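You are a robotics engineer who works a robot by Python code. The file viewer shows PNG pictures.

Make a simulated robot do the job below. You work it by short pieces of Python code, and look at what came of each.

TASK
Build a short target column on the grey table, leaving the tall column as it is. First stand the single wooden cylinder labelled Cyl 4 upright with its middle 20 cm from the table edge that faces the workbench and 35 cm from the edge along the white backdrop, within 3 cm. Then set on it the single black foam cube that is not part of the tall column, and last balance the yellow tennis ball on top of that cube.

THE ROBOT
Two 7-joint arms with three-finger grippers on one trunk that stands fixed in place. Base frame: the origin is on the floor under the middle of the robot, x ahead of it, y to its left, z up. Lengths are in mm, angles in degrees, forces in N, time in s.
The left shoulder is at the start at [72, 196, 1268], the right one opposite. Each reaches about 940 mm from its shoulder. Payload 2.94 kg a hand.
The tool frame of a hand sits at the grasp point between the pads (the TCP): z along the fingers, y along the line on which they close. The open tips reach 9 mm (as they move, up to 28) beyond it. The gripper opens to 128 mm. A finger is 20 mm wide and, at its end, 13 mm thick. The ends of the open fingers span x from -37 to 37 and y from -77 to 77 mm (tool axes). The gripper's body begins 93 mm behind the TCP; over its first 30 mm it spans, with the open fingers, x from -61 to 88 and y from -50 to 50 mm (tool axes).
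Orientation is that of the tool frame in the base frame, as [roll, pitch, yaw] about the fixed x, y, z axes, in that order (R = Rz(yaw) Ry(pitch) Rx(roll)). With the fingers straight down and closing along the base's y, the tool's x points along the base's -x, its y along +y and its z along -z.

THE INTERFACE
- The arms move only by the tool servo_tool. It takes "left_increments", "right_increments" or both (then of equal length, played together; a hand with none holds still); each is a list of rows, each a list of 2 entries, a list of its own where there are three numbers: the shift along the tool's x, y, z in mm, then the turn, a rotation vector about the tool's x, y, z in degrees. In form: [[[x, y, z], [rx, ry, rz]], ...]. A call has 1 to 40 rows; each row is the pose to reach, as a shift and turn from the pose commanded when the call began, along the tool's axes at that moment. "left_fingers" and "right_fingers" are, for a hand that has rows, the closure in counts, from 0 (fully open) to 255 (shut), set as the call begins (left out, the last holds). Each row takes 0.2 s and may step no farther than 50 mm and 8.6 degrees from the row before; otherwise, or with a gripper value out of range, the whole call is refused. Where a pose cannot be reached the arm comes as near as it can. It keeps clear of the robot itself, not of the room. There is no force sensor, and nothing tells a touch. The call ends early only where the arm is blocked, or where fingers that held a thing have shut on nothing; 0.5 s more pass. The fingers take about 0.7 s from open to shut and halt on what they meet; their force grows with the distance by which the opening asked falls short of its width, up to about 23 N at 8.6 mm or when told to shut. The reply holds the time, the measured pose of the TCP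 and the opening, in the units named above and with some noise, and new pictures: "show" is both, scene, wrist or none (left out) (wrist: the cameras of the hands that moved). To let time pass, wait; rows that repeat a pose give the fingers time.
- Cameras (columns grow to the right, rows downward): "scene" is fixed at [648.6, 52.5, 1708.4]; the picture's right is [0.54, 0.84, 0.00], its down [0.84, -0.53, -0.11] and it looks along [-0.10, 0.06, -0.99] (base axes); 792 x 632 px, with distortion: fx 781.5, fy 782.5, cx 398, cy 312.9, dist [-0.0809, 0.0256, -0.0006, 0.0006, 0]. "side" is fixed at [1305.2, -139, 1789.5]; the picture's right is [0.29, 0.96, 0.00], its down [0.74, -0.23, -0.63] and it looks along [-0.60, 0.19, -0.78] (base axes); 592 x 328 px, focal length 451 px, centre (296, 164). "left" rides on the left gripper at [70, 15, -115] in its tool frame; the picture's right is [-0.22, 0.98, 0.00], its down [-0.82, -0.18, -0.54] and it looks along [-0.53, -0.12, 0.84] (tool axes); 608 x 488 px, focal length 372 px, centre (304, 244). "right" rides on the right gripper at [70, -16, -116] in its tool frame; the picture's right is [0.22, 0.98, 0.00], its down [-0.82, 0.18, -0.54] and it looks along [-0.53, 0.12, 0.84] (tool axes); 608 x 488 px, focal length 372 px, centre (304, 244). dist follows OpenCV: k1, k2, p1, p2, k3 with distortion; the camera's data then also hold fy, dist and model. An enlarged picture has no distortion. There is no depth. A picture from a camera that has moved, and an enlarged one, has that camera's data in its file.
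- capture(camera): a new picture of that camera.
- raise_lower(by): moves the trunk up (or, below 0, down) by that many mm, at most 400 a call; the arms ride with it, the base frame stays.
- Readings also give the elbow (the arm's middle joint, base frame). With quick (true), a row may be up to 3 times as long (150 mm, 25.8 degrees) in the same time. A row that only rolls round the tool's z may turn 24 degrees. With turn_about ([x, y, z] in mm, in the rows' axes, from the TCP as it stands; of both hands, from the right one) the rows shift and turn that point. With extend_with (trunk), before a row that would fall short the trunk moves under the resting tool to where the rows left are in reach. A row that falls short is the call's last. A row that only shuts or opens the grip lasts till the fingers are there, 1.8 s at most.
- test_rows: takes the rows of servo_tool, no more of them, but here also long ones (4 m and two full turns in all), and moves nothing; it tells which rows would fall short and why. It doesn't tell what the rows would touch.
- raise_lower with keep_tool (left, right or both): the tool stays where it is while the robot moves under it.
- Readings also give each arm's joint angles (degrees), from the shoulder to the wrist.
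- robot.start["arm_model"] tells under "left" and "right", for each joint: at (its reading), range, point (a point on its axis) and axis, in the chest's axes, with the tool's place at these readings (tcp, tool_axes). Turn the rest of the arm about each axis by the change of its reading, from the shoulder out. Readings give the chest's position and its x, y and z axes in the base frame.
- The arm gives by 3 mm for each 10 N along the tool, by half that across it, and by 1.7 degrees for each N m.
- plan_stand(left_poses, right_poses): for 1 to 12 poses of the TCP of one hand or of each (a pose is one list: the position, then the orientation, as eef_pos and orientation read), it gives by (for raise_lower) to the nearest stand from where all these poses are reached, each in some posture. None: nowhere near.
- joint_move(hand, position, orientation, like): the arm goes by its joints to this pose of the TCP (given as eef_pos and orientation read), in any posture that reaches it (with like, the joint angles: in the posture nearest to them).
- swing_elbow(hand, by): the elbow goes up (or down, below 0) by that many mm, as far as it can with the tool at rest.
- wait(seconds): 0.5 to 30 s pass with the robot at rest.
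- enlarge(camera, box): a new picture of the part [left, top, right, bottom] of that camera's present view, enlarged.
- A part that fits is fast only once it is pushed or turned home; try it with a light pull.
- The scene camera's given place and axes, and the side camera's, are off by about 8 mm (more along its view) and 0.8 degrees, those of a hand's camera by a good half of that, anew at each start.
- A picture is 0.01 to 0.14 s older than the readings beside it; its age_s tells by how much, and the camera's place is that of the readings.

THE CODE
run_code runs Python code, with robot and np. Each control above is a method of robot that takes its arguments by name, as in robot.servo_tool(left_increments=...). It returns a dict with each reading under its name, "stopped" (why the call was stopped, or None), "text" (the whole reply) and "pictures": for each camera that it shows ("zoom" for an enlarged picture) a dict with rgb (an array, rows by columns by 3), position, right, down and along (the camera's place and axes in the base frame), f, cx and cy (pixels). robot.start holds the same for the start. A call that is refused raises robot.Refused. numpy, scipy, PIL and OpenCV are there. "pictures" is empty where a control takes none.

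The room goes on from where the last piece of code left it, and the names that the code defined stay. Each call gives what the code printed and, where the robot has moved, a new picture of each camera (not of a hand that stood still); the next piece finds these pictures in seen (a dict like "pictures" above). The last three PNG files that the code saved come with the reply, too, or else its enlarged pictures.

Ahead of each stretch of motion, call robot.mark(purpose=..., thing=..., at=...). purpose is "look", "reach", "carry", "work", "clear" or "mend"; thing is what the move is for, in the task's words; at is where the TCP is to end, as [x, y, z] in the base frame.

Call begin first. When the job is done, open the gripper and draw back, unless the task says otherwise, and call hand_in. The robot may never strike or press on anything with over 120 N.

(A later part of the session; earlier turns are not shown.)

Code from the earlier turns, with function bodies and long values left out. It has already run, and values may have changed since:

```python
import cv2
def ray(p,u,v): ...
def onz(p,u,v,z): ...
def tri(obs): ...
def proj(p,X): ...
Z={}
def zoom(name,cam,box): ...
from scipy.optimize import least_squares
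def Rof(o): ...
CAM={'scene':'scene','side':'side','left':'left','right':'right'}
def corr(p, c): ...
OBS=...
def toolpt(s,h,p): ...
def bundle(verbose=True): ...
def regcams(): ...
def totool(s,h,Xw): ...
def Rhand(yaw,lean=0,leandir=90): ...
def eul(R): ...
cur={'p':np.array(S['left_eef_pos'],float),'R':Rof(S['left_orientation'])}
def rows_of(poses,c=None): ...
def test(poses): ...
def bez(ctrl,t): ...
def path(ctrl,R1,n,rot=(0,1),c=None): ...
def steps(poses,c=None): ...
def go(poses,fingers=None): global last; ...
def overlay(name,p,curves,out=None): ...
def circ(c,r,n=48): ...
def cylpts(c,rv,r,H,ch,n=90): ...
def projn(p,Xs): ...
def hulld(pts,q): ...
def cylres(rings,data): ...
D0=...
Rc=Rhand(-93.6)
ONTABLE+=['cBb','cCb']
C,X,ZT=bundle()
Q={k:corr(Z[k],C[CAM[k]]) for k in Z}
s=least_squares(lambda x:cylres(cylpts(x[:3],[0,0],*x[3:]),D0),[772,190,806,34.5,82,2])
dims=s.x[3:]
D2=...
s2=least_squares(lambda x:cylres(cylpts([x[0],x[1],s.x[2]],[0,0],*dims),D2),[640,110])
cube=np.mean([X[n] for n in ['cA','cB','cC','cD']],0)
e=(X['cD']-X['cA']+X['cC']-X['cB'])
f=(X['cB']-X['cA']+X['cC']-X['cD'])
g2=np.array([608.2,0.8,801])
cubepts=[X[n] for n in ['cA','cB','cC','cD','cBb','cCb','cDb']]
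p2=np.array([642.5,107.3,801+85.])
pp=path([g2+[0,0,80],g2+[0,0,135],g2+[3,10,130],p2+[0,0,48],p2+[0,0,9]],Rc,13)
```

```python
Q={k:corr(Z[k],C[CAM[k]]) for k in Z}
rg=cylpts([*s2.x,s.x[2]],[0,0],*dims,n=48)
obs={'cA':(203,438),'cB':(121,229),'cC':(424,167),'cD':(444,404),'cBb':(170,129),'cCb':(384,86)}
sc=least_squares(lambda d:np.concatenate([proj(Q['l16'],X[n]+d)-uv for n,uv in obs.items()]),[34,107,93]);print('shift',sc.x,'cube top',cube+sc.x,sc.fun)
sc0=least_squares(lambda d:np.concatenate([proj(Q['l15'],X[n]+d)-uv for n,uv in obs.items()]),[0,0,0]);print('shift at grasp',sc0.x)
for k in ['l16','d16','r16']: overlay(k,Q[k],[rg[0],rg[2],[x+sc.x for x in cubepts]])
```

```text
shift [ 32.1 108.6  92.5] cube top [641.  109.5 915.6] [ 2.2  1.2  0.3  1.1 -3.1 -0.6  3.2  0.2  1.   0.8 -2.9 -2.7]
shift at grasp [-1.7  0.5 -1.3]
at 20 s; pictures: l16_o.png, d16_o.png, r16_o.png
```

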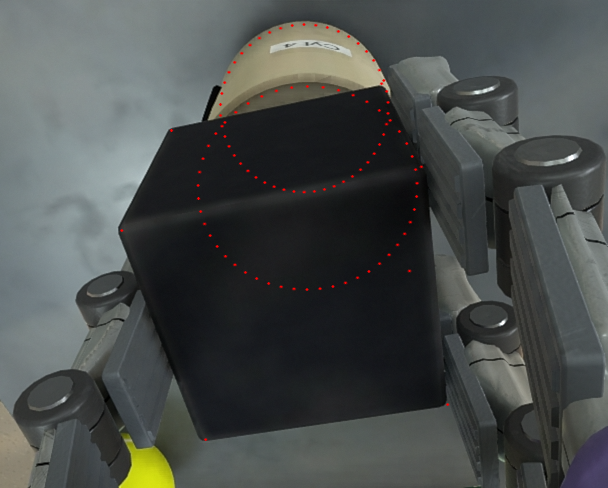

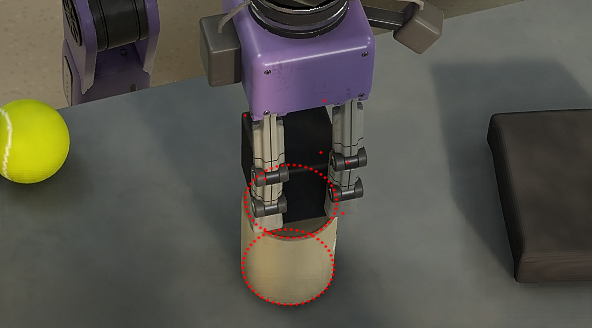

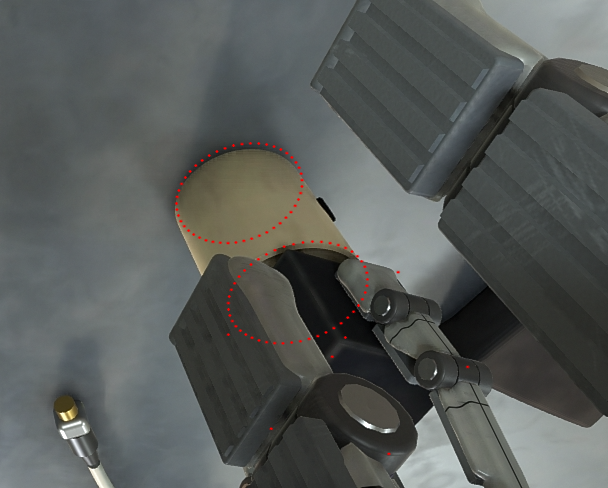

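```python
p2=np.array([643.8,107.6,885.6])
robot.mark(purpose='carry',thing='black foam cube',at=p2.tolist())
go(path([p2],Rc,4));S8=last
zoom('l17','left',[160,70,470,360])
robot.mark(purpose='clear',thing='black foam cube',at=p2.tolist())
go([(p2,Rc)],66);S9=last
zoom('l18','left',[160,70,470,360]);zoom('d18','side',[255,130,365,220]);regcams()
```

```text
clock: 20.9
left_eef_pos: [644.2, 107.7, 886.8]
left_orientation: [-179.8, 0.0, 86.3]
left_grip_width: 59.8
left_joint angles: [79.7, 42.1, -57.3, 75.1, 69.8, -87.8, -47.3]
left_elbow: [394.1, 328.7, 1146.3]
right_eef_pos: [466.1, -144.7, 1065.6]
right_orientation: [-180.0, 0.1, 179.9]
right_grip_width: 128.2
right_joint angles: [81.2, 67.0, -47.3, 122.5, -90.3, 100.8, -107.7]
right_elbow: [338.7, -449.9, 1240.8]
left joints allow a turn about the tool's z of: [120.0, -280.0]
trunk travel left (down, up): [-477.0, 70.0]
chest position: [32.3, -0.3, 1272.8]
chest axes: [[0.9346, -0.0001, -0.3558], [0.0, 1.0, -0.0001], [0.3558, 0.0001, 0.9346]]
stopped None err [0.4 0.1 1.2] [ 0.   0.2 -0.1]
l17 (488, 608, 3) 625.4 285.5 292.8
clock: 21.9
left_eef_pos: [644.1, 108.6, 885.0]
left_orientation: [-179.8, 0.0, 86.3]
left_grip_width: 94.7
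left_joint angles: [79.7, 42.0, -57.3, 75.1, 69.7, -87.7, -47.3]
left_elbow: [392.3, 330.7, 1150.8]
right_eef_pos: [466.2, -144.8, 1065.6]
right_orientation: [-180.0, 0.0, 179.9]
right_grip_width: 128.2
right_joint angles: [81.3, 67.0, -47.3, 122.5, -90.3, 100.8, -107.7]
right_elbow: [338.7, -449.9, 1240.8]
left joints allow a turn about the tool's z of: [120.0, -280.0]
trunk travel left (down, up): [-477.0, 70.0]
chest position: [32.5, -0.4, 1272.7]
chest axes: [[0.9345, 0.0, -0.356], [0.0, 1.0, 0.0], [0.356, 0.0, 0.9345]]
stopped None err [ 0.3  1.  -0.6] [ 0.   0.2 -0.1]
l18 (488, 608, 3) 625.4 285.5 292.8
d18 (328, 592, 3) 1642.1 245.0 123.9
at 22 s; pictures: scene, left, side, l17.png, l18.png, d18.png
```

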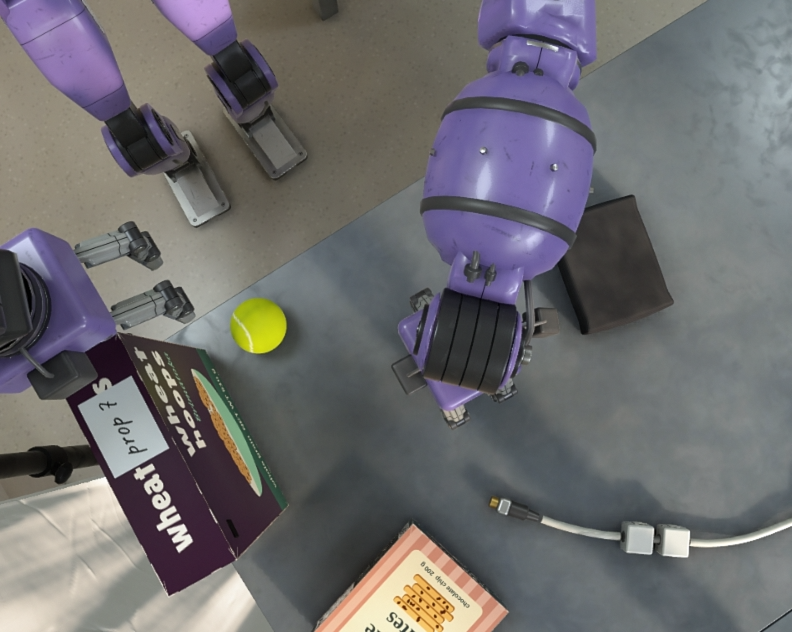

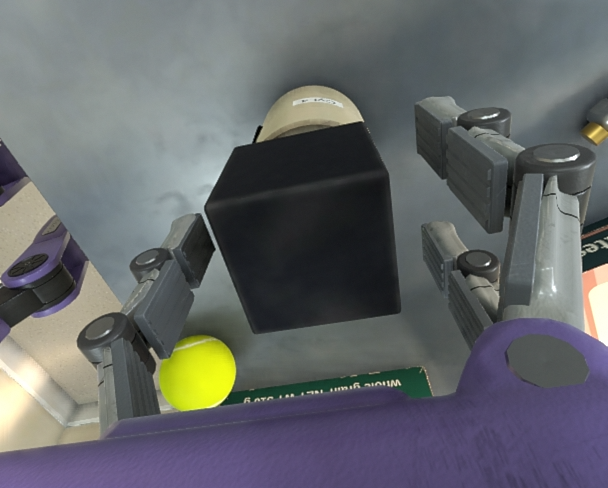

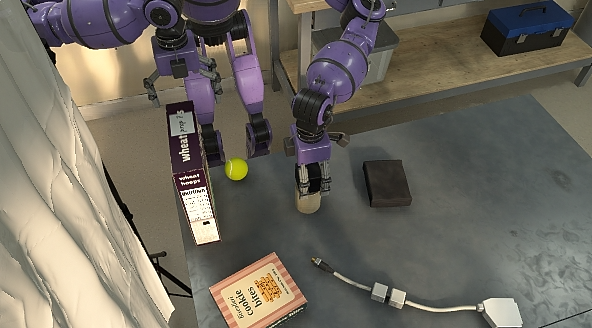

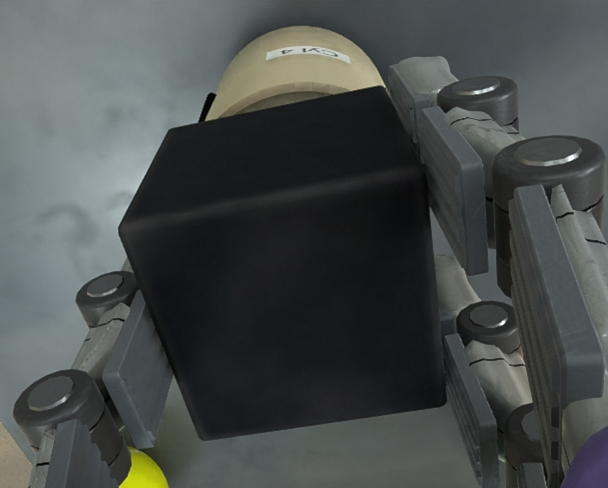

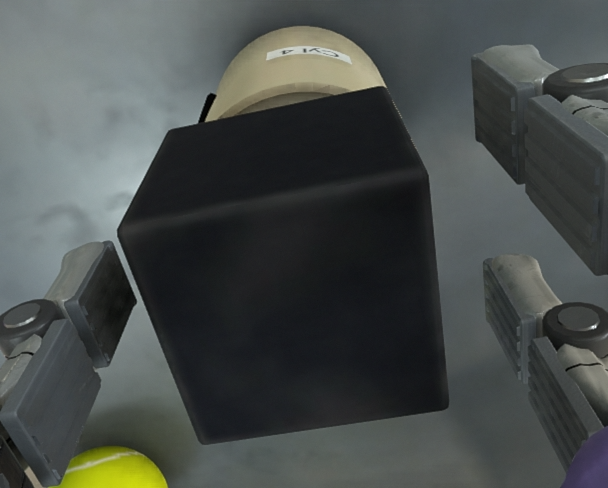

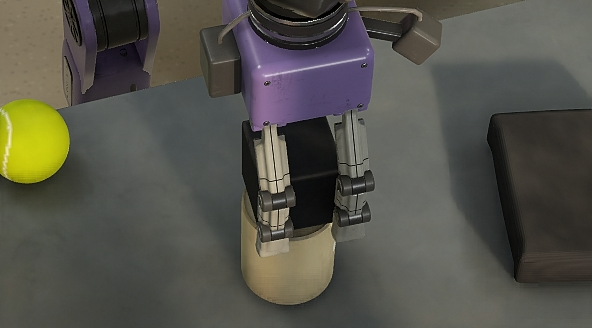

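```python
import itertools
def boxpts(lo,hi,n=5): return np.array(list(itertools.product(*[np.linspace(a,b,n) for a,b in zip(lo,hi)])))
def handpts(w,tip):
    return np.vstack([boxpts([-37,w/2,-10],[37,w/2+15,tip]),boxpts([-38,w/2,-93],[38,w/2+28,0]),boxpts([-10,-w/2-15,-10],[10,-w/2,tip]),boxpts([-11,-w/2-28,-93],[11,-w/2,0]),
      boxpts([-61,-50,-165],[45,50,-93]),boxpts([45,-5,-145],[100,40,-100]),boxpts([-48,-48,-285],[48,48,-165])])
def dbox(P,lo,hi): return np.linalg.norm(np.maximum(0,np.maximum(np.array(lo)-P,P-np.array(hi))),axis=1).min()
OBST={'col':([608,73,764],[679,144,909]),'cereal':([470,-210,764],[692,-130,1065]),'rfing':([428,-85,1055],[505,-52,1165]),'rbody':([375,-195,1155],[530,-92,1360])}
def clear(poses,w,tip,extra=None):
    H=handpts(w,tip)
    if extra is not None: H=np.vstack([H,extra])
    for p,R in poses: print(np.round(p),{k:round(float(dbox(p+H@R.T,*b))) for k,b in OBST.items()})
Rb=Rhand(-93.6,20,86.4)
ball=X['ball'].copy()
g3=ball-Rb@np.array([0,2.3,12])
pre3=g3-75*Rb[:,2]
p0=cur['p'].copy()
pp=path([p0+[0,0,70],p0+[0,0,120],p0+[-30,-10,110],pre3-85*Rb[:,2],pre3],Rb,15,rot=(0.25,0.8))
print(g3,pre3,steps(pp),test(pp+[(g3,Rb)]));clear(pp+[(g3,Rb)],100,22)
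```

```text
[490.1 -52.4 809.8] [491.7 -26.8 880.3] (np.float64(31.737501282789957), np.float64(3.588502100898801)) every row is in reach
[644. 108. 890.] {'col': 13, 'cereal': 174, 'rfing': 133, 'rbody': 167}
[644. 108. 901.] {'col': 13, 'cereal': 174, 'rfing': 133, 'rbody': 167}
[643. 107. 919.] {'col': 13, 'cereal': 173, 'rfing': 132, 'rbody': 167}
[642. 107. 941.] {'col': 15, 'cereal': 173, 'rfing': 131, 'rbody': 160}
[634. 102. 966.] {'col': 35, 'cereal': 170, 'rfing': 124, 'rbody': 151}
[613.  89. 980.] {'col': 46, 'cereal': 161, 'rfing': 104, 'rbody': 137}
[588.  70. 977.] {'col': 42, 'cereal': 148, 'rfing': 82, 'rbody': 125}
[564.  52. 968.] {'col': 31, 'cereal': 136, 'rfing': 64, 'rbody': 116}
[542.  33. 956.] {'col': 21, 'cereal': 118, 'rfing': 51, 'rbody': 109}
[523.  16. 941.] {'col': 34, 'cereal': 100, 'rfing': 39, 'rbody': 105}
[509.   0. 925.] {'col': 46, 'cereal': 84, 'rfing': 32, 'rbody': 103}
[499. -12. 909.] {'col': 55, 'cereal': 72, 'rfing': 27, 'rbody': 105}
[494. -21. 894.] {'col': 60, 'cereal': 63, 'rfing': 24, 'rbody': 106}
[492. -25. 884.] {'col': 62, 'cereal': 58, 'rfing': 23, 'rbody': 105}
[492. -27. 880.] {'col': 62, 'cereal': 57, 'rfing': 24, 'rbody': 106}
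[490. -52. 810.] {'col': 69, 'cereal': 31, 'rfing': 36, 'rbody': 108}
at 22 s; pictures: scene, side
```

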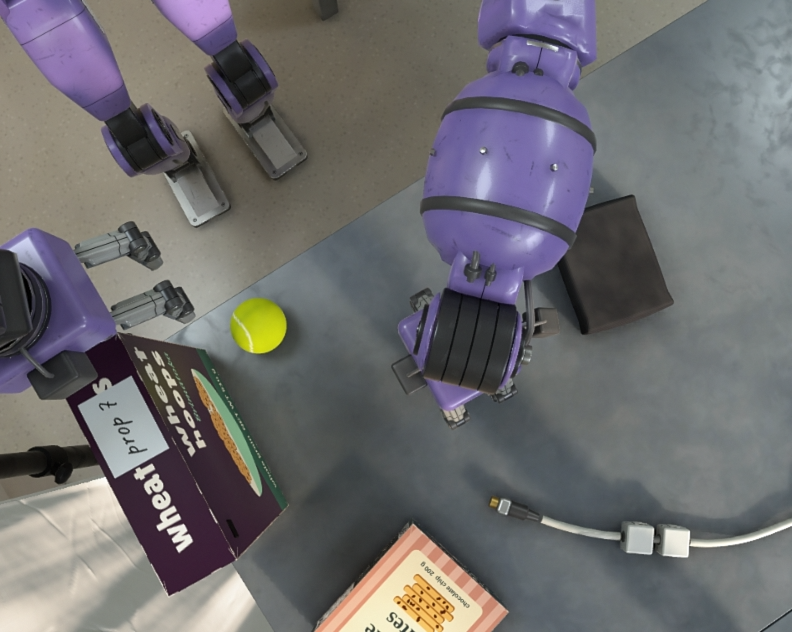

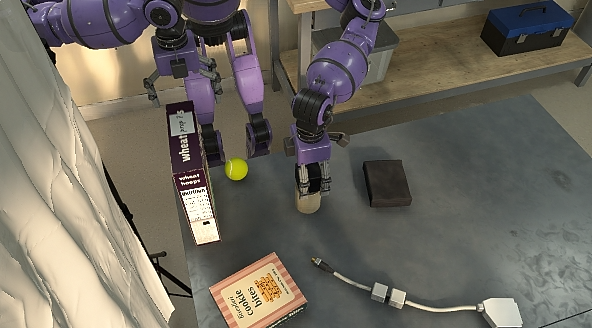

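```python
Rb=Rhand(-93.6,21,86.4)
g3=ball-Rb@np.array([0,2.3,12]);pre3=g3-72*Rb[:,2]
pp=path([p0+[0,0,70],p0+[0,0,120],p0+[-50,-12,115],pre3-92*Rb[:,2],pre3],Rb,15,rot=(0.25,0.8))
robot.mark(purpose='reach',thing='yellow tennis ball',at=g3.tolist())
go(pp);S10=last
zoom('l19','left',[190,60,450,280]);zoom('s19','scene',[380,300,520,410]);zoom('d19','side',[255,130,365,220]);regcams()
```

```text
clock: 25.3
left_eef_pos: [491.6, -26.3, 878.5]
left_orientation: [179.8, 21.0, 86.4]
left_grip_width: 94.7
left_joint angles: [65.2, 42.3, -52.6, 105.3, 68.6, -77.1, -26.9]
left_elbow: [341.4, 358.1, 1081.3]
right_eef_pos: [466.3, -144.7, 1065.5]
right_orientation: [-180.0, 0.0, 179.9]
right_grip_width: 128.2
right_joint angles: [81.3, 67.0, -47.3, 122.5, -90.2, 100.8, -107.6]
right_elbow: [338.7, -449.9, 1240.8]
left joints allow a turn about the tool's z of: [150.0, -230.0]
trunk travel left (down, up): [-477.0, 70.0]
chest position: [33.8, -0.3, 1271.5]
chest axes: [[0.9341, 0.0, -0.357], [0.0, 1.0, 0.0], [0.357, 0.0, 0.9341]]
stopped None err [-0.1  0.1  1.5] [-0.  -0.2  0.1]
l19 (488, 608, 3) 824.4 268.5 408.1
s19 (632, 792, 3) 4407.5 101.8 77.9
d19 (328, 592, 3) 1642.1 245.0 123.9
at 25 s; pictures: scene, left, side, l19.png, s19.png, d19.png
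```

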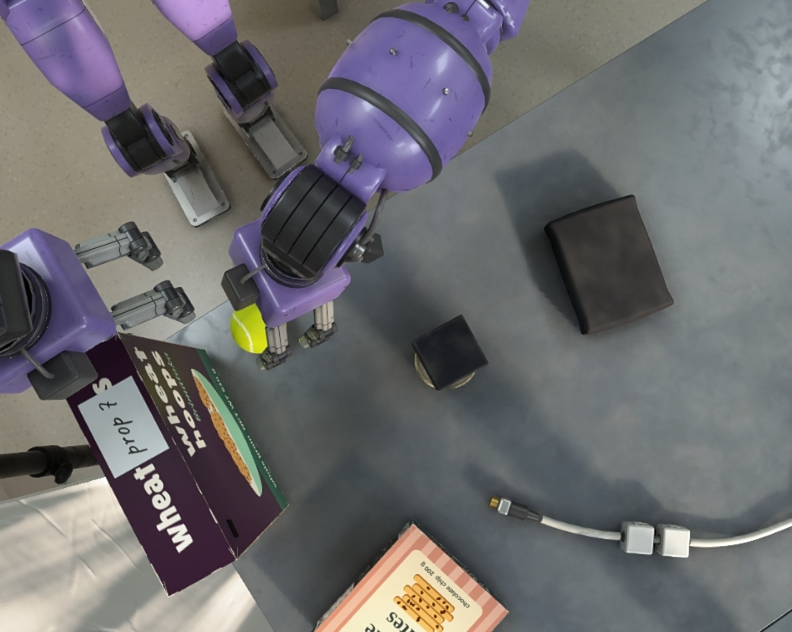

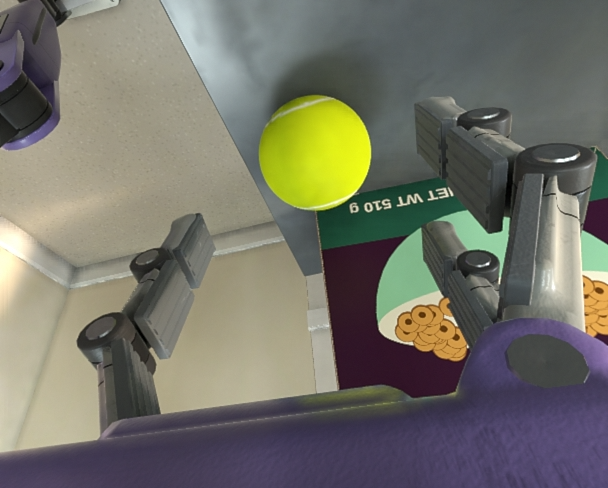

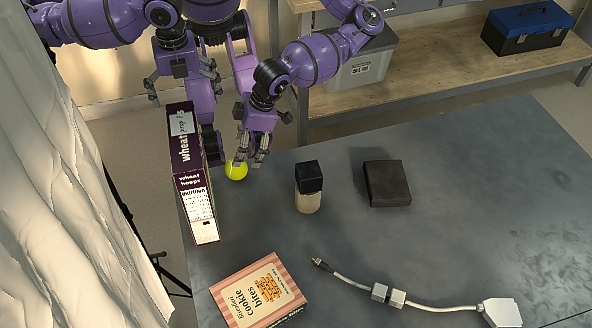

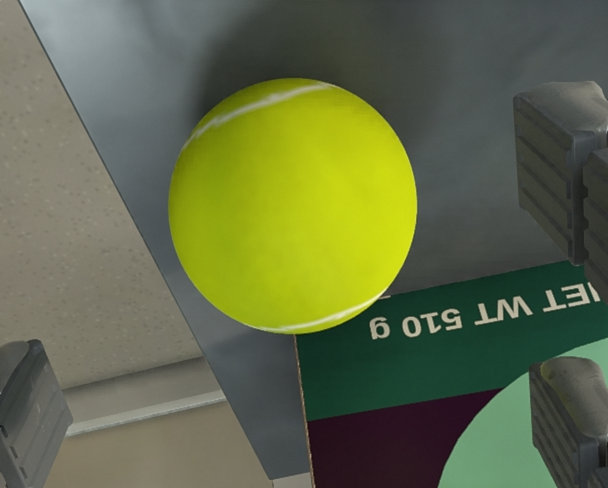

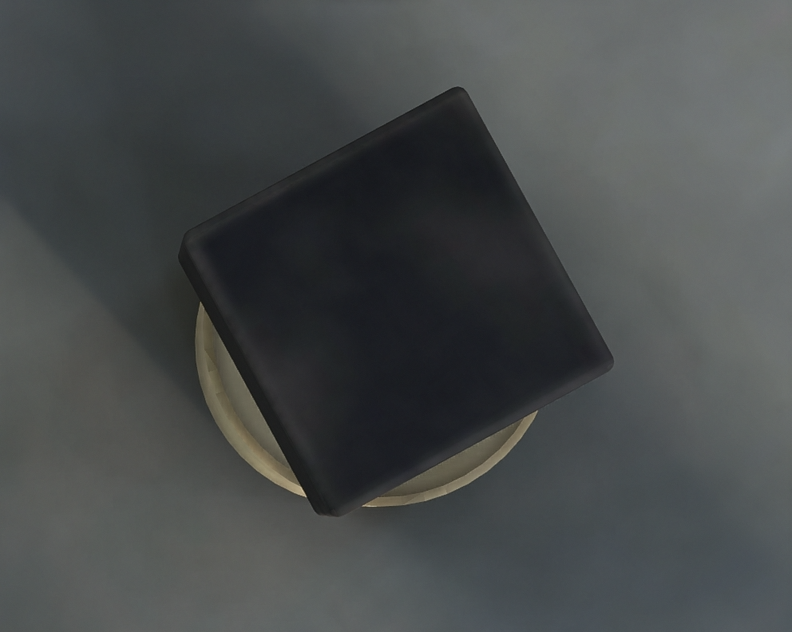

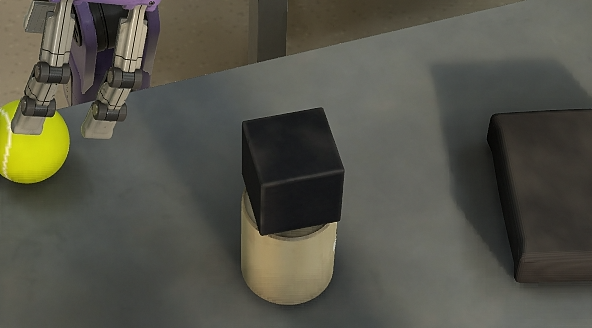

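```python
def balledge(p):
    hsv=cv2.cvtColor(p['rgb'],cv2.COLOR_RGB2HSV)
    m=((hsv[...,0]>26)&(hsv[...,0]<42)&(hsv[...,1]>150)&(hsv[...,2]>55)).astype(np.uint8)
    m=cv2.morphologyEx(m,cv2.MORPH_OPEN,np.ones((3,3)));m=cv2.morphologyEx(m,cv2.MORPH_CLOSE,cv2.getStructuringElement(cv2.MORPH_ELLIPSE,(25,25)))
    c=max(cv2.findContours(m,cv2.RETR_EXTERNAL,cv2.CHAIN_APPROX_NONE)[0],key=cv2.contourArea)
    return cv2.convexHull(c)[:,0,:].astype(float)+0.5
def ballcone(p,pts=None):
    pts=balledge(p) if pts is None else pts
    D=np.array([ray(p,*q)[1] for q in pts])
    w=least_squares(lambda w:(D@w-1)*1e4,np.linalg.lstsq(D,np.ones(len(D)),rcond=None)[0],loss='cauchy').x
    n=np.linalg.norm(w);return p['position'],w/n,np.sqrt(1-1/n**2)
Q={k:corr(Z[k],C[CAM[k]]) for k in Z}
A=np.zeros((3,3));b=np.zeros(3);cones={}
for k in ['s1','r1','d1','l19']:
    o,d,sn=cones[k]=ballcone(Q[k]);M=(np.eye(3)-np.outer(d,d))*(3 if k=='l19' else 1);A+=M;b+=M@o
ball=np.linalg.solve(A,b);print(ball)
for k,(o,d,sn) in cones.items(): print(k,'r',np.linalg.norm(ball-o)*sn,o+d*((ball-o)@d),o+d*33.4/sn)
ct=[tri([(Q['s19'],*a),(Q['d19'],*b)]) for a,b in [((187,234),(243,122)),((461,89),(322,108)),((612,366),(343,170)),((338,513),(262,184))]]
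print(ct);ctop=np.mean([c[0] for c in ct],0);print(ctop)
print(np.mean([tri([(Q[k],u,v) for k,u,v in OBS[n][:2]])[0] for n in ['cA','cB','cC','cD']],0))
```

```text
[492.  -56.  794.8]
s1 r 32.79406914769892 [492.1 -57.2 794.9] [489.4 -59.1 777.9]
r1 r 32.79262043028523 [494.  -55.5 795.4] [495.8 -53.6 788.3]
d1 r 32.8561936947812 [491.2 -57.  795.3] [477.7 -55.7 778.7]
l19 r 32.82709977708293 [491.5 -55.4 794.3] [491.2 -57.9 791.3]
[(array([609.7,  81.8, 906.9]), [0.0, 0.0]), (array([614.4, 138.7, 907.6]), [0.0, 0.0]), (array([671.8, 134. , 908.8]), [0.1, 0.1]), (array([667.3,  77.3, 909.3]), [0.1, 0.1])]
[640.8 108.  908.2]
[608.5   1.1 823.6]
at 25 s; pictures: none, as the robot has not moved
```

```python
RB=32.8
ball=np.array([491.3,-55.6,794.8])
g3=ball-Rb@np.array([0,2.0,12.5])
robot.mark(purpose='reach',thing='yellow tennis ball',at=g3.tolist())
go(path([g3],Rb,6))
go([(g3,Rb)],141);S11=last
zoom('l20','left',[160,90,470,380]);regcams()
o,d,sn=ballcone(corr(Z['l20'],C['left']));b11=o+d*RB/sn;print('ball',b11,totool(S11,'left',b11))
```

```text
clock: 26.9
left_eef_pos: [489.8, -51.7, 806.8]
left_orientation: [179.9, 21.0, 86.4]
left_grip_width: 94.7
left_joint angles: [62.4, 36.3, -56.8, 97.0, 63.1, -71.5, -29.9]
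left_elbow: [333.7, 327.9, 1047.1]
right_eef_pos: [466.3, -144.7, 1065.6]
right_orientation: [-180.0, 0.1, 179.9]
right_grip_width: 128.2
right_joint angles: [81.3, 67.0, -47.3, 122.5, -90.2, 100.8, -107.6]
right_elbow: [338.7, -449.9, 1240.8]
left joints allow a turn about the tool's z of: [150.0, -250.0]
trunk travel left (down, up): [-477.0, 70.0]
chest position: [33.7, -0.3, 1271.5]
chest axes: [[0.9341, 0.0, -0.3569], [0.0, 1.0, 0.0], [0.3569, 0.0, 0.9341]]
stopped None err [ 0.2 -0.7  0.3] [-0.  -0.1  0. ]
clock: 27.9
left_eef_pos: [489.8, -51.6, 806.6]
left_orientation: [179.9, 21.0, 86.4]
left_grip_width: 58.4
left_joint angles: [62.4, 36.3, -56.8, 97.0, 63.0, -71.5, -29.9]
left_elbow: [333.7, 327.9, 1047.1]
right_eef_pos: [466.4, -144.8, 1065.4]
right_orientation: [-180.0, 0.0, 179.9]
right_grip_width: 128.2
right_joint angles: [81.3, 67.0, -47.3, 122.5, -90.2, 100.8, -107.6]
right_elbow: [338.7, -449.9, 1240.8]
left joints allow a turn about the tool's z of: [150.0, -250.0]
trunk travel left (down, up): [-477.0, 70.0]
chest position: [33.8, -0.3, 1271.5]
chest axes: [[0.9341, 0.0, -0.357], [0.0, 1.0, 0.0], [0.357, 0.0, 0.9341]]
stopped None err [ 0.2 -0.6  0.1] [-0.  -0.1  0. ]
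l20 (488, 608, 3) 625.4 285.5 259.1
ball [490.6 -55.  794.2] [ 1.3  1.  12.8]
at 28 s; pictures: scene, left, side, l20.png
```

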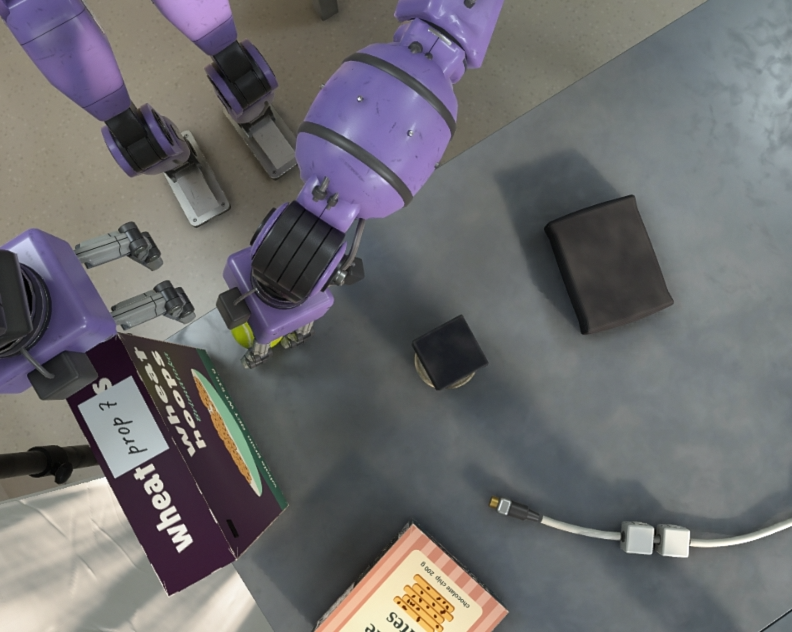

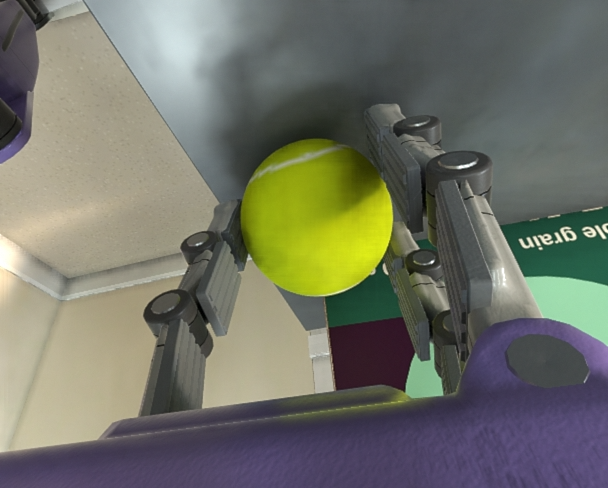

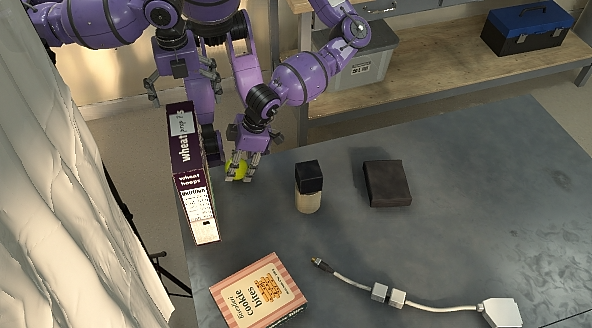

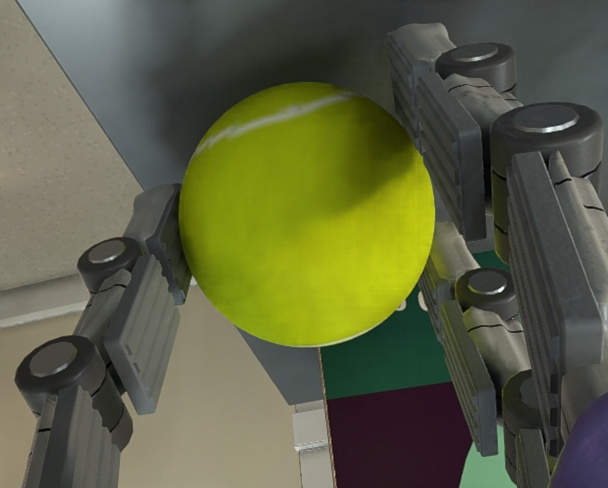

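```python
bt=totool(S11,'left',b11)
p3=np.array([641.0,108.3,940.2])-Rc@bt
pp=path([g3-110*Rb[:,2],g3-245*Rb[:,2],np.array([570,85,1025.]),p3+[0,0,62],p3+[0,0,10]],Rc,17,rot=(0.35,0.9))
print(p3,steps(pp),test(pp))
sph=np.random.RandomState(0).randn(300,3);sph=bt+RB*sph/np.linalg.norm(sph,axis=1)[:,None]
clear(pp,58,27,sph)
H=np.vstack([handpts(58,27),sph])
ok=all(dbox(p+H@R.T,*b)>15 for p,R in pp[:-3] for b in OBST.values())
if ok:
    robot.mark(purpose='carry',thing='yellow tennis ball',at=p3.tolist())
    go(pp);S12=last
    zoom('l21','left',[160,70,470,360]);zoom('d21','side',[255,115,365,205]);zoom('r21','right',[400,180,608,420]);regcams()
    o,d,sn=ballcone(corr(Z['l21'],C['left']));b12=o+d*RB/sn;print('ball',b12,totool(S12,'left',b12))
```

```text
[640.  107.1 953. ] (np.float64(32.48509744474425), np.float64(3.353729804687206)) every row is in reach
[490. -50. 810.] {'col': 69, 'cereal': 33, 'rfing': 42, 'rbody': 115}
[490. -46. 820.] {'col': 69, 'cereal': 37, 'rfing': 43, 'rbody': 114}
[490. -40. 835.] {'col': 69, 'cereal': 43, 'rfing': 42, 'rbody': 113}
[491. -32. 855.] {'col': 69, 'cereal': 51, 'rfing': 33, 'rbody': 113}
[493. -22. 878.] {'col': 70, 'cereal': 61, 'rfing': 31, 'rbody': 114}
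[496. -11. 904.] {'col': 67, 'cereal': 72, 'rfing': 32, 'rbody': 111}
[502.   3. 931.] {'col': 61, 'cereal': 86, 'rfing': 34, 'rbody': 105}
[511.  18. 957.] {'col': 57, 'cereal': 102, 'rfing': 42, 'rbody': 105}
[525.  35. 981.] {'col': 54, 'cereal': 120, 'rfing': 56, 'rbody': 109}
[544.  54. 999.] {'col': 59, 'cereal': 139, 'rfing': 69, 'rbody': 116}
[ 567.   71. 1008.] {'col': 63, 'cereal': 157, 'rfing': 82, 'rbody': 126}
[ 592.   86. 1009.] {'col': 56, 'cereal': 167, 'rfing': 96, 'rbody': 134}
[ 613.   96. 1002.] {'col': 48, 'cereal': 171, 'rfing': 111, 'rbody': 142}
[630. 103. 990.] {'col': 36, 'cereal': 172, 'rfing': 122, 'rbody': 148}
[638. 106. 977.] {'col': 23, 'cereal': 172, 'rfing': 128, 'rbody': 151}
[640. 107. 967.] {'col': 13, 'cereal': 173, 'rfing': 130, 'rbody': 154}
[640. 107. 963.] {'col': 9, 'cereal': 173, 'rfing': 130, 'rbody': 155}
clock: 31.7
left_eef_pos: [639.8, 107.2, 962.7]
left_orientation: [180.0, 0.0, 86.2]
left_grip_width: 57.1
left_joint angles: [83.7, 45.6, -54.3, 81.0, 73.5, -94.6, -44.6]
left_elbow: [396.0, 341.7, 1182.6]
right_eef_pos: [466.3, -144.8, 1065.5]
right_orientation: [-180.0, 0.0, 179.9]
right_grip_width: 128.2
right_joint angles: [81.2, 67.0, -47.4, 122.4, -90.3, 100.7, -107.7]
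right_elbow: [334.0, -447.6, 1241.6]
left joints allow a turn about the tool's z of: [130.0, -230.0]
trunk travel left (down, up): [-477.0, 70.0]
chest position: [32.8, 0.8, 1271.7]
chest axes: [[0.9349, 0.0, -0.355], [0.0, 1.0, 0.0], [0.355, 0.0, 0.9349]]
stopped None err [-0.2  0.1 -0.3] [-0.  -0.  -0.2]
l21 (488, 608, 3) 625.4 285.5 292.8
d21 (328, 592, 3) 1642.1 245.0 178.6
r21 (488, 608, 3) 755.7 -10.1 130.1
ball [640.7 106.2 945.5] [-0.9  1.  17.2]
at 32 s; pictures: scene, left, side, l21.png, d21.png, r21.png
```

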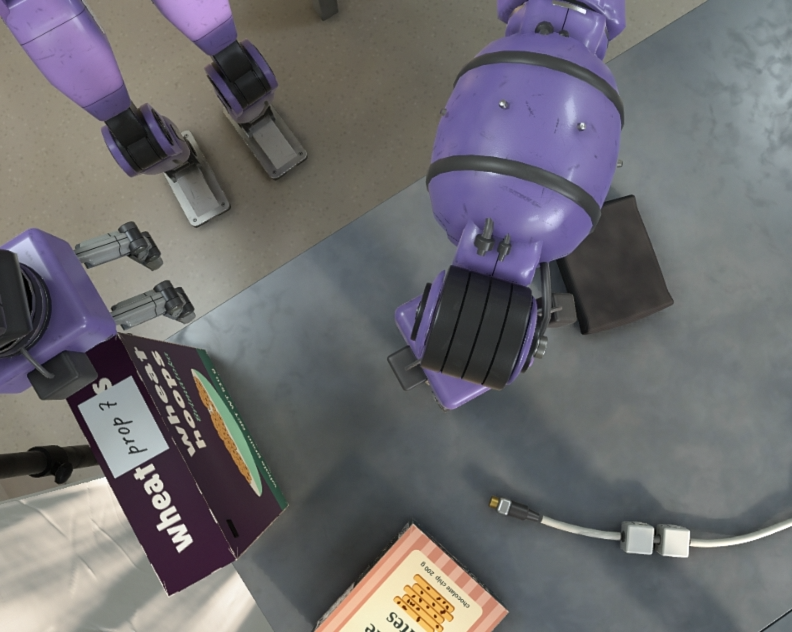

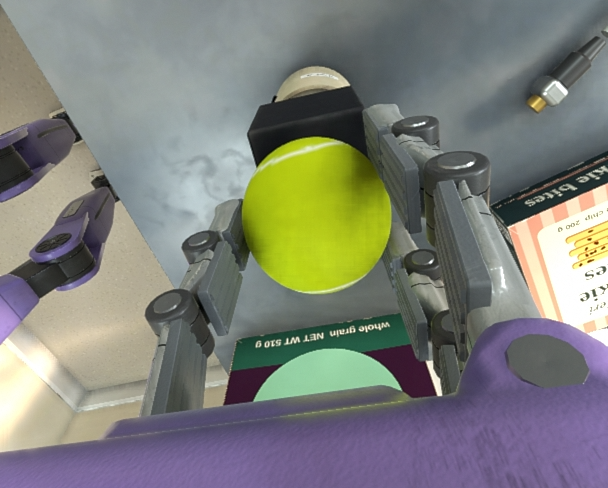

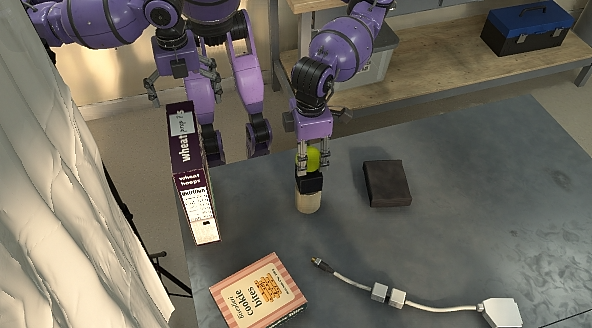

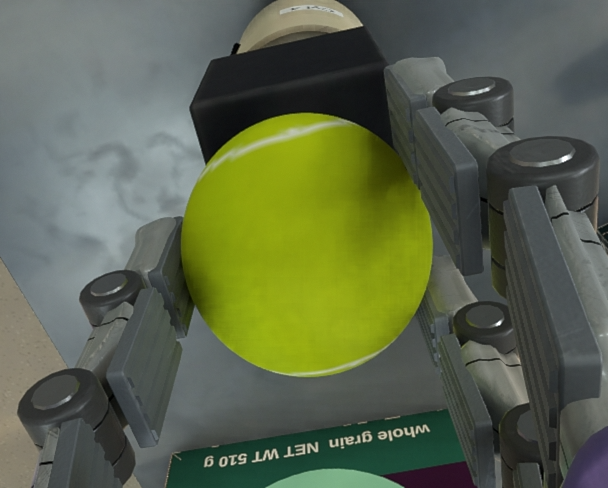

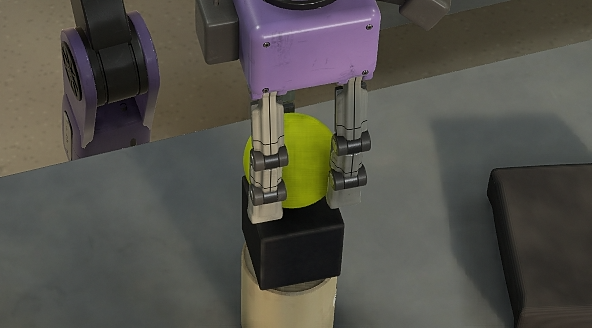

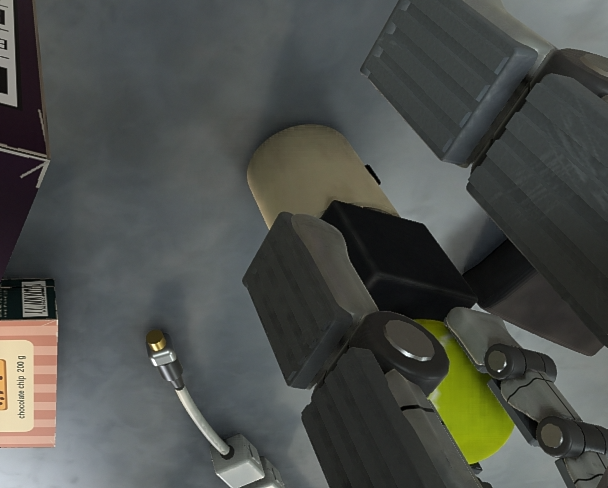

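```python
Q={k:corr(Z[k],C[CAM[k]]) for k in Z}
bb,e=tri([(Q['l21'],306,247),(Q['d21'],290.5,160.5)]);print(bb,e,totool(S12,'left',bb))
def spherecurve(p,c,r,n=48):
    d=c-p['position'];L=np.linalg.norm(d);d/=L;a=np.cross(d,[0,1,0.1]);a/=np.linalg.norm(a);b=np.cross(d,a)
    cc=c-d*r*r/L;rr=r*np.sqrt(1-(r/L)**2)
    return [cc+rr*(np.cos(t)*a+np.sin(t)*b) for t in np.linspace(0,2*np.pi,n,endpoint=False)]
for k in ['l21','d21','r21']: overlay(k,Q[k],[spherecurve(Q[k],bb,RB),[c[0] for c in ct]])
for k,(u,v0,v1),Sx in [('l20',(307,82,347),S11),('l21',(306,113,377),S12)]:
    o,a=ray(Q[k],u,v0);_,b=ray(Q[k],u,v1);m=(a+b)/np.linalg.norm(a+b);c=o+m*RB/np.sin(np.arccos(a@b)/2);print(k,c,totool(Sx,'left',c))
print(tri([(Q['l21'],192,106),(Q['d21'],322,162.7),(Q['s19'],461,89)]))
```

```text
[639.8 106.5 949.1] [1.0, 1.0] [-0.7  0.  13.6]
l20 [489.7 -55.4 793.7] [ 1.1  0.1 13.4]
l21 [640.5 107.3 949.1] [ 0.1  0.7 13.6]
(array([614.9, 138.8, 907.4]), [0.9, 0.5, 0.5])
at 32 s; pictures: l21_o.png, d21_o.png, r21_o.png
```

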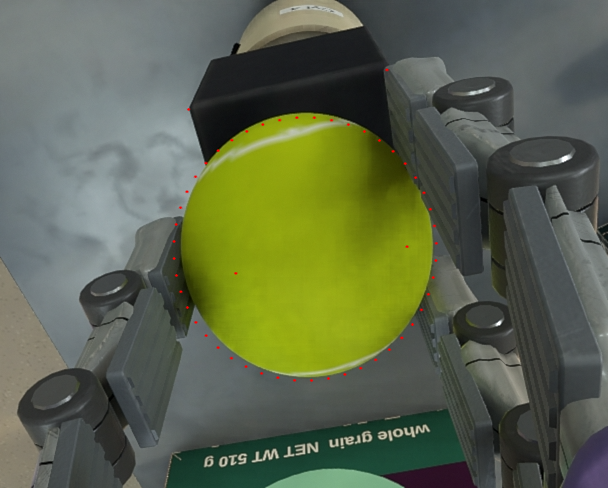

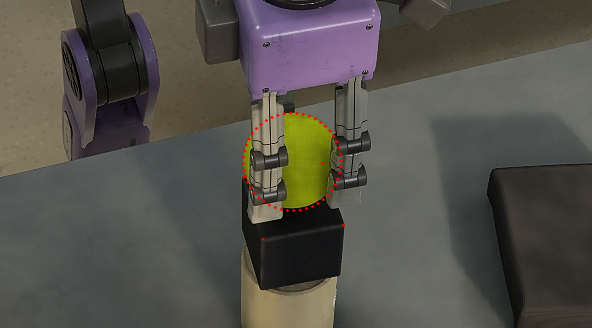

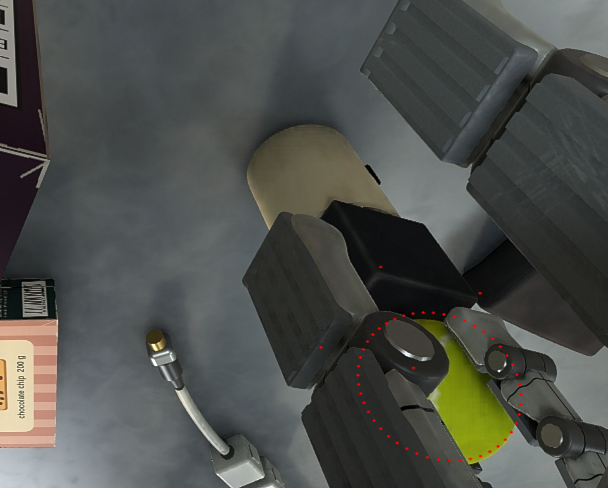

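```python
p3=cur['p']+[0.6,1.0,-9.4]
robot.mark(purpose='carry',thing='yellow tennis ball',at=p3.tolist())
go(path([p3],Rc,5));S13=last
zoom('l22','left',[160,70,470,360])
robot.mark(purpose='clear',thing='yellow tennis ball',at=p3.tolist())
go([(p3,Rc)],126);S14=last
zoom('l23','left',[160,70,470,360]);zoom('d23','side',[255,115,365,205]);regcams()
o,d,sn=ballcone(corr(Z['l23'],C['left']));b14=o+d*RB/sn;print('ball',b14,totool(S14,'left',b14))
```

```text
clock: 32.9
left_eef_pos: [641.1, 109.0, 954.2]
left_orientation: [180.0, 0.0, 86.2]
left_grip_width: 57.1
left_joint angles: [83.1, 45.3, -54.5, 80.4, 73.0, -93.8, -45.0]
left_elbow: [396.1, 337.7, 1180.2]
right_eef_pos: [466.4, -144.8, 1065.4]
right_orientation: [-180.0, 0.0, 179.9]
right_grip_width: 128.2
right_joint angles: [81.2, 67.0, -47.4, 122.4, -90.3, 100.7, -107.7]
right_elbow: [334.0, -447.6, 1241.6]
left joints allow a turn about the tool's z of: [120.0, -230.0]
trunk travel left (down, up): [-477.0, 70.0]
chest position: [32.8, 0.8, 1271.7]
chest axes: [[0.9348, 0.0, -0.3551], [0.0, 1.0, 0.0], [0.3551, 0.0, 0.9348]]
stopped None err [0.5 0.9 0.6] [-0.  -0.  -0.2]
l22 (488, 608, 3) 625.4 285.5 292.8
clock: 33.7
left_eef_pos: [641.0, 108.9, 954.2]
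left_orientation: [180.0, 0.0, 86.2]
left_grip_width: 64.7
left_joint angles: [83.1, 45.3, -54.5, 80.4, 73.0, -93.8, -45.0]
left_elbow: [396.1, 337.7, 1180.2]
right_eef_pos: [466.3, -144.8, 1065.5]
right_orientation: [-180.0, 0.0, 179.9]
right_grip_width: 128.2
right_joint angles: [81.2, 67.0, -47.4, 122.4, -90.3, 100.7, -107.7]
right_elbow: [334.0, -447.6, 1241.6]
left joints allow a turn about the tool's z of: [120.0, -230.0]
trunk travel left (down, up): [-477.0, 70.0]
chest position: [32.8, 0.8, 1271.7]
chest axes: [[0.9349, 0.0, -0.355], [0.0, 1.0, 0.0], [0.355, 0.0, 0.9349]]
stopped None err [0.4 0.8 0.6] [-0.  -0.  -0.2]
l23 (488, 608, 3) 625.4 285.5 292.8
d23 (328, 592, 3) 1642.1 245.0 178.6
ball [639.8 110.  938.6] [ 1.1 -1.3 15.6]
at 34 s; pictures: scene, left, side, l22.png, l23.png, d23.png
```

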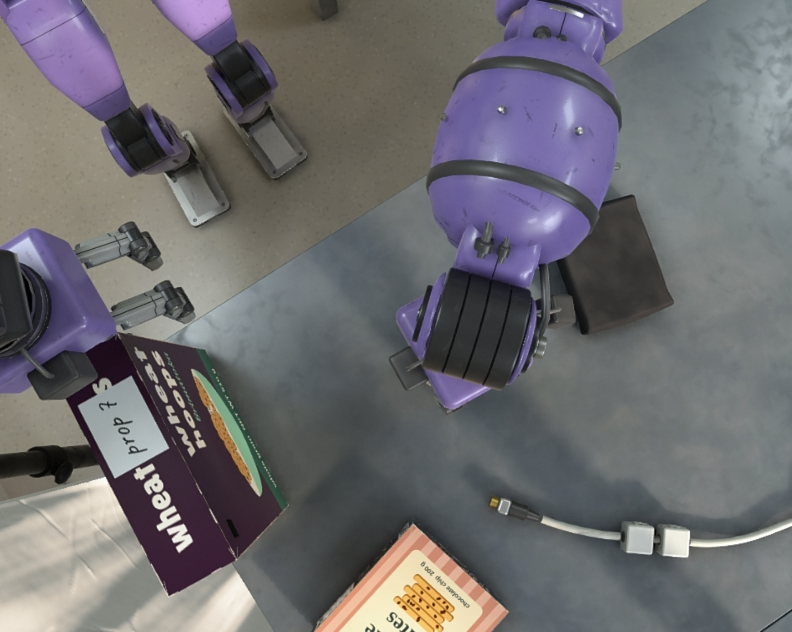

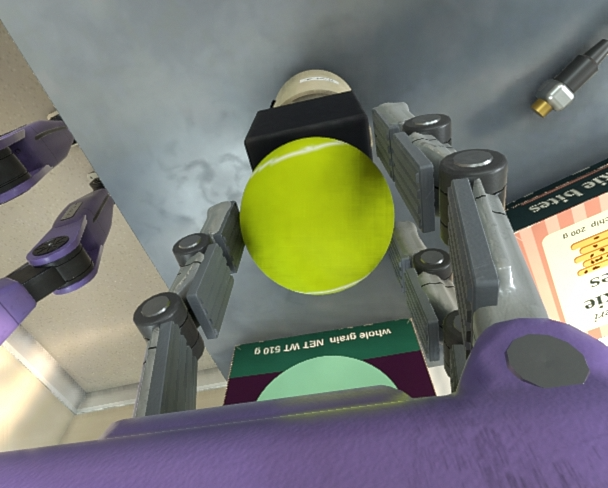

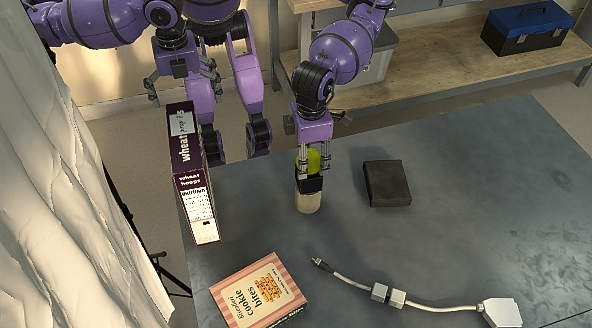

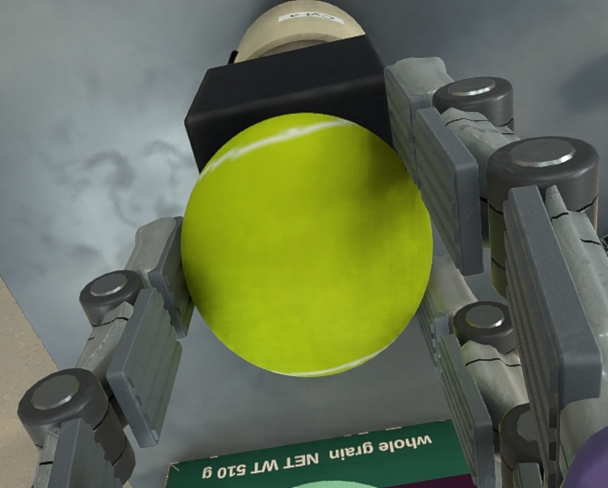

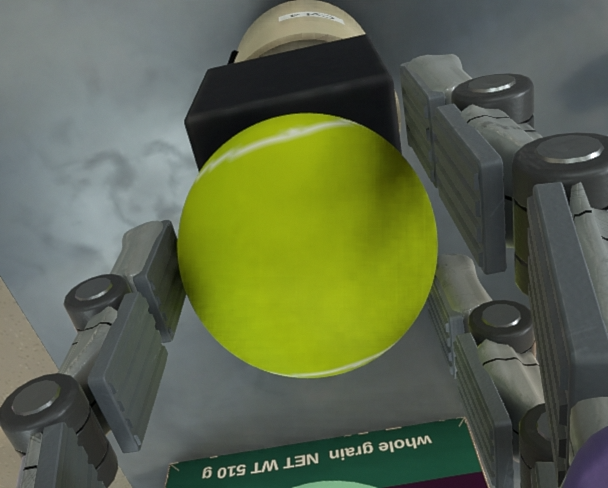

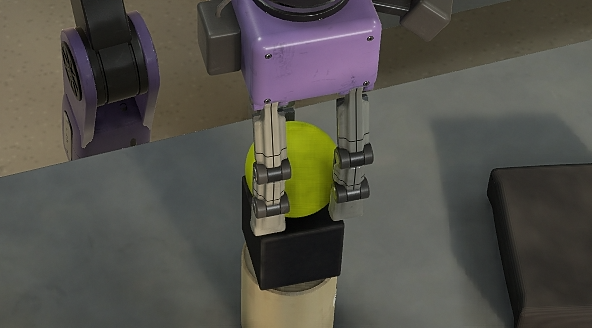

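```python
robot.mark(purpose='clear',thing='yellow tennis ball',at=p3.tolist())
go([(p3,Rc)],30);S15=last
for k in ['l24','l25']:
    zoom(k,'left',[160,70,470,360]);regcams()
    o,d,sn=ballcone(corr(Z[k],C['left']));print('ball',o+d*RB/sn)
```

```text
clock: 34.7
left_eef_pos: [641.1, 108.9, 954.3]
left_orientation: [180.0, 0.0, 86.2]
left_grip_width: 112.7
left_joint angles: [83.1, 45.3, -54.5, 80.4, 73.0, -93.8, -45.0]
left_elbow: [396.1, 337.7, 1180.2]
right_eef_pos: [466.3, -144.8, 1065.4]
right_orientation: [-180.0, 0.0, 179.9]
right_grip_width: 128.2
right_joint angles: [81.2, 67.0, -47.4, 122.4, -90.3, 100.7, -107.7]
right_elbow: [334.0, -447.6, 1241.6]
left joints allow a turn about the tool's z of: [120.0, -230.0]
trunk travel left (down, up): [-477.0, 70.0]
chest position: [32.8, 0.8, 1271.7]
chest axes: [[0.9348, 0.0, -0.3551], [0.0, 1.0, 0.0], [0.3551, 0.0, 0.9348]]
stopped None err [0.5 0.8 0.7] [-0.  -0.  -0.2]
l24 (488, 608, 3) 625.4 285.5 292.8
ball [639.9 110.4 940. ]
l25 (488, 608, 3) 625.4 285.5 292.8
ball [639.9 110.3 940. ]
at 35 s; pictures: scene, left, side, l24.png, l25.png
```

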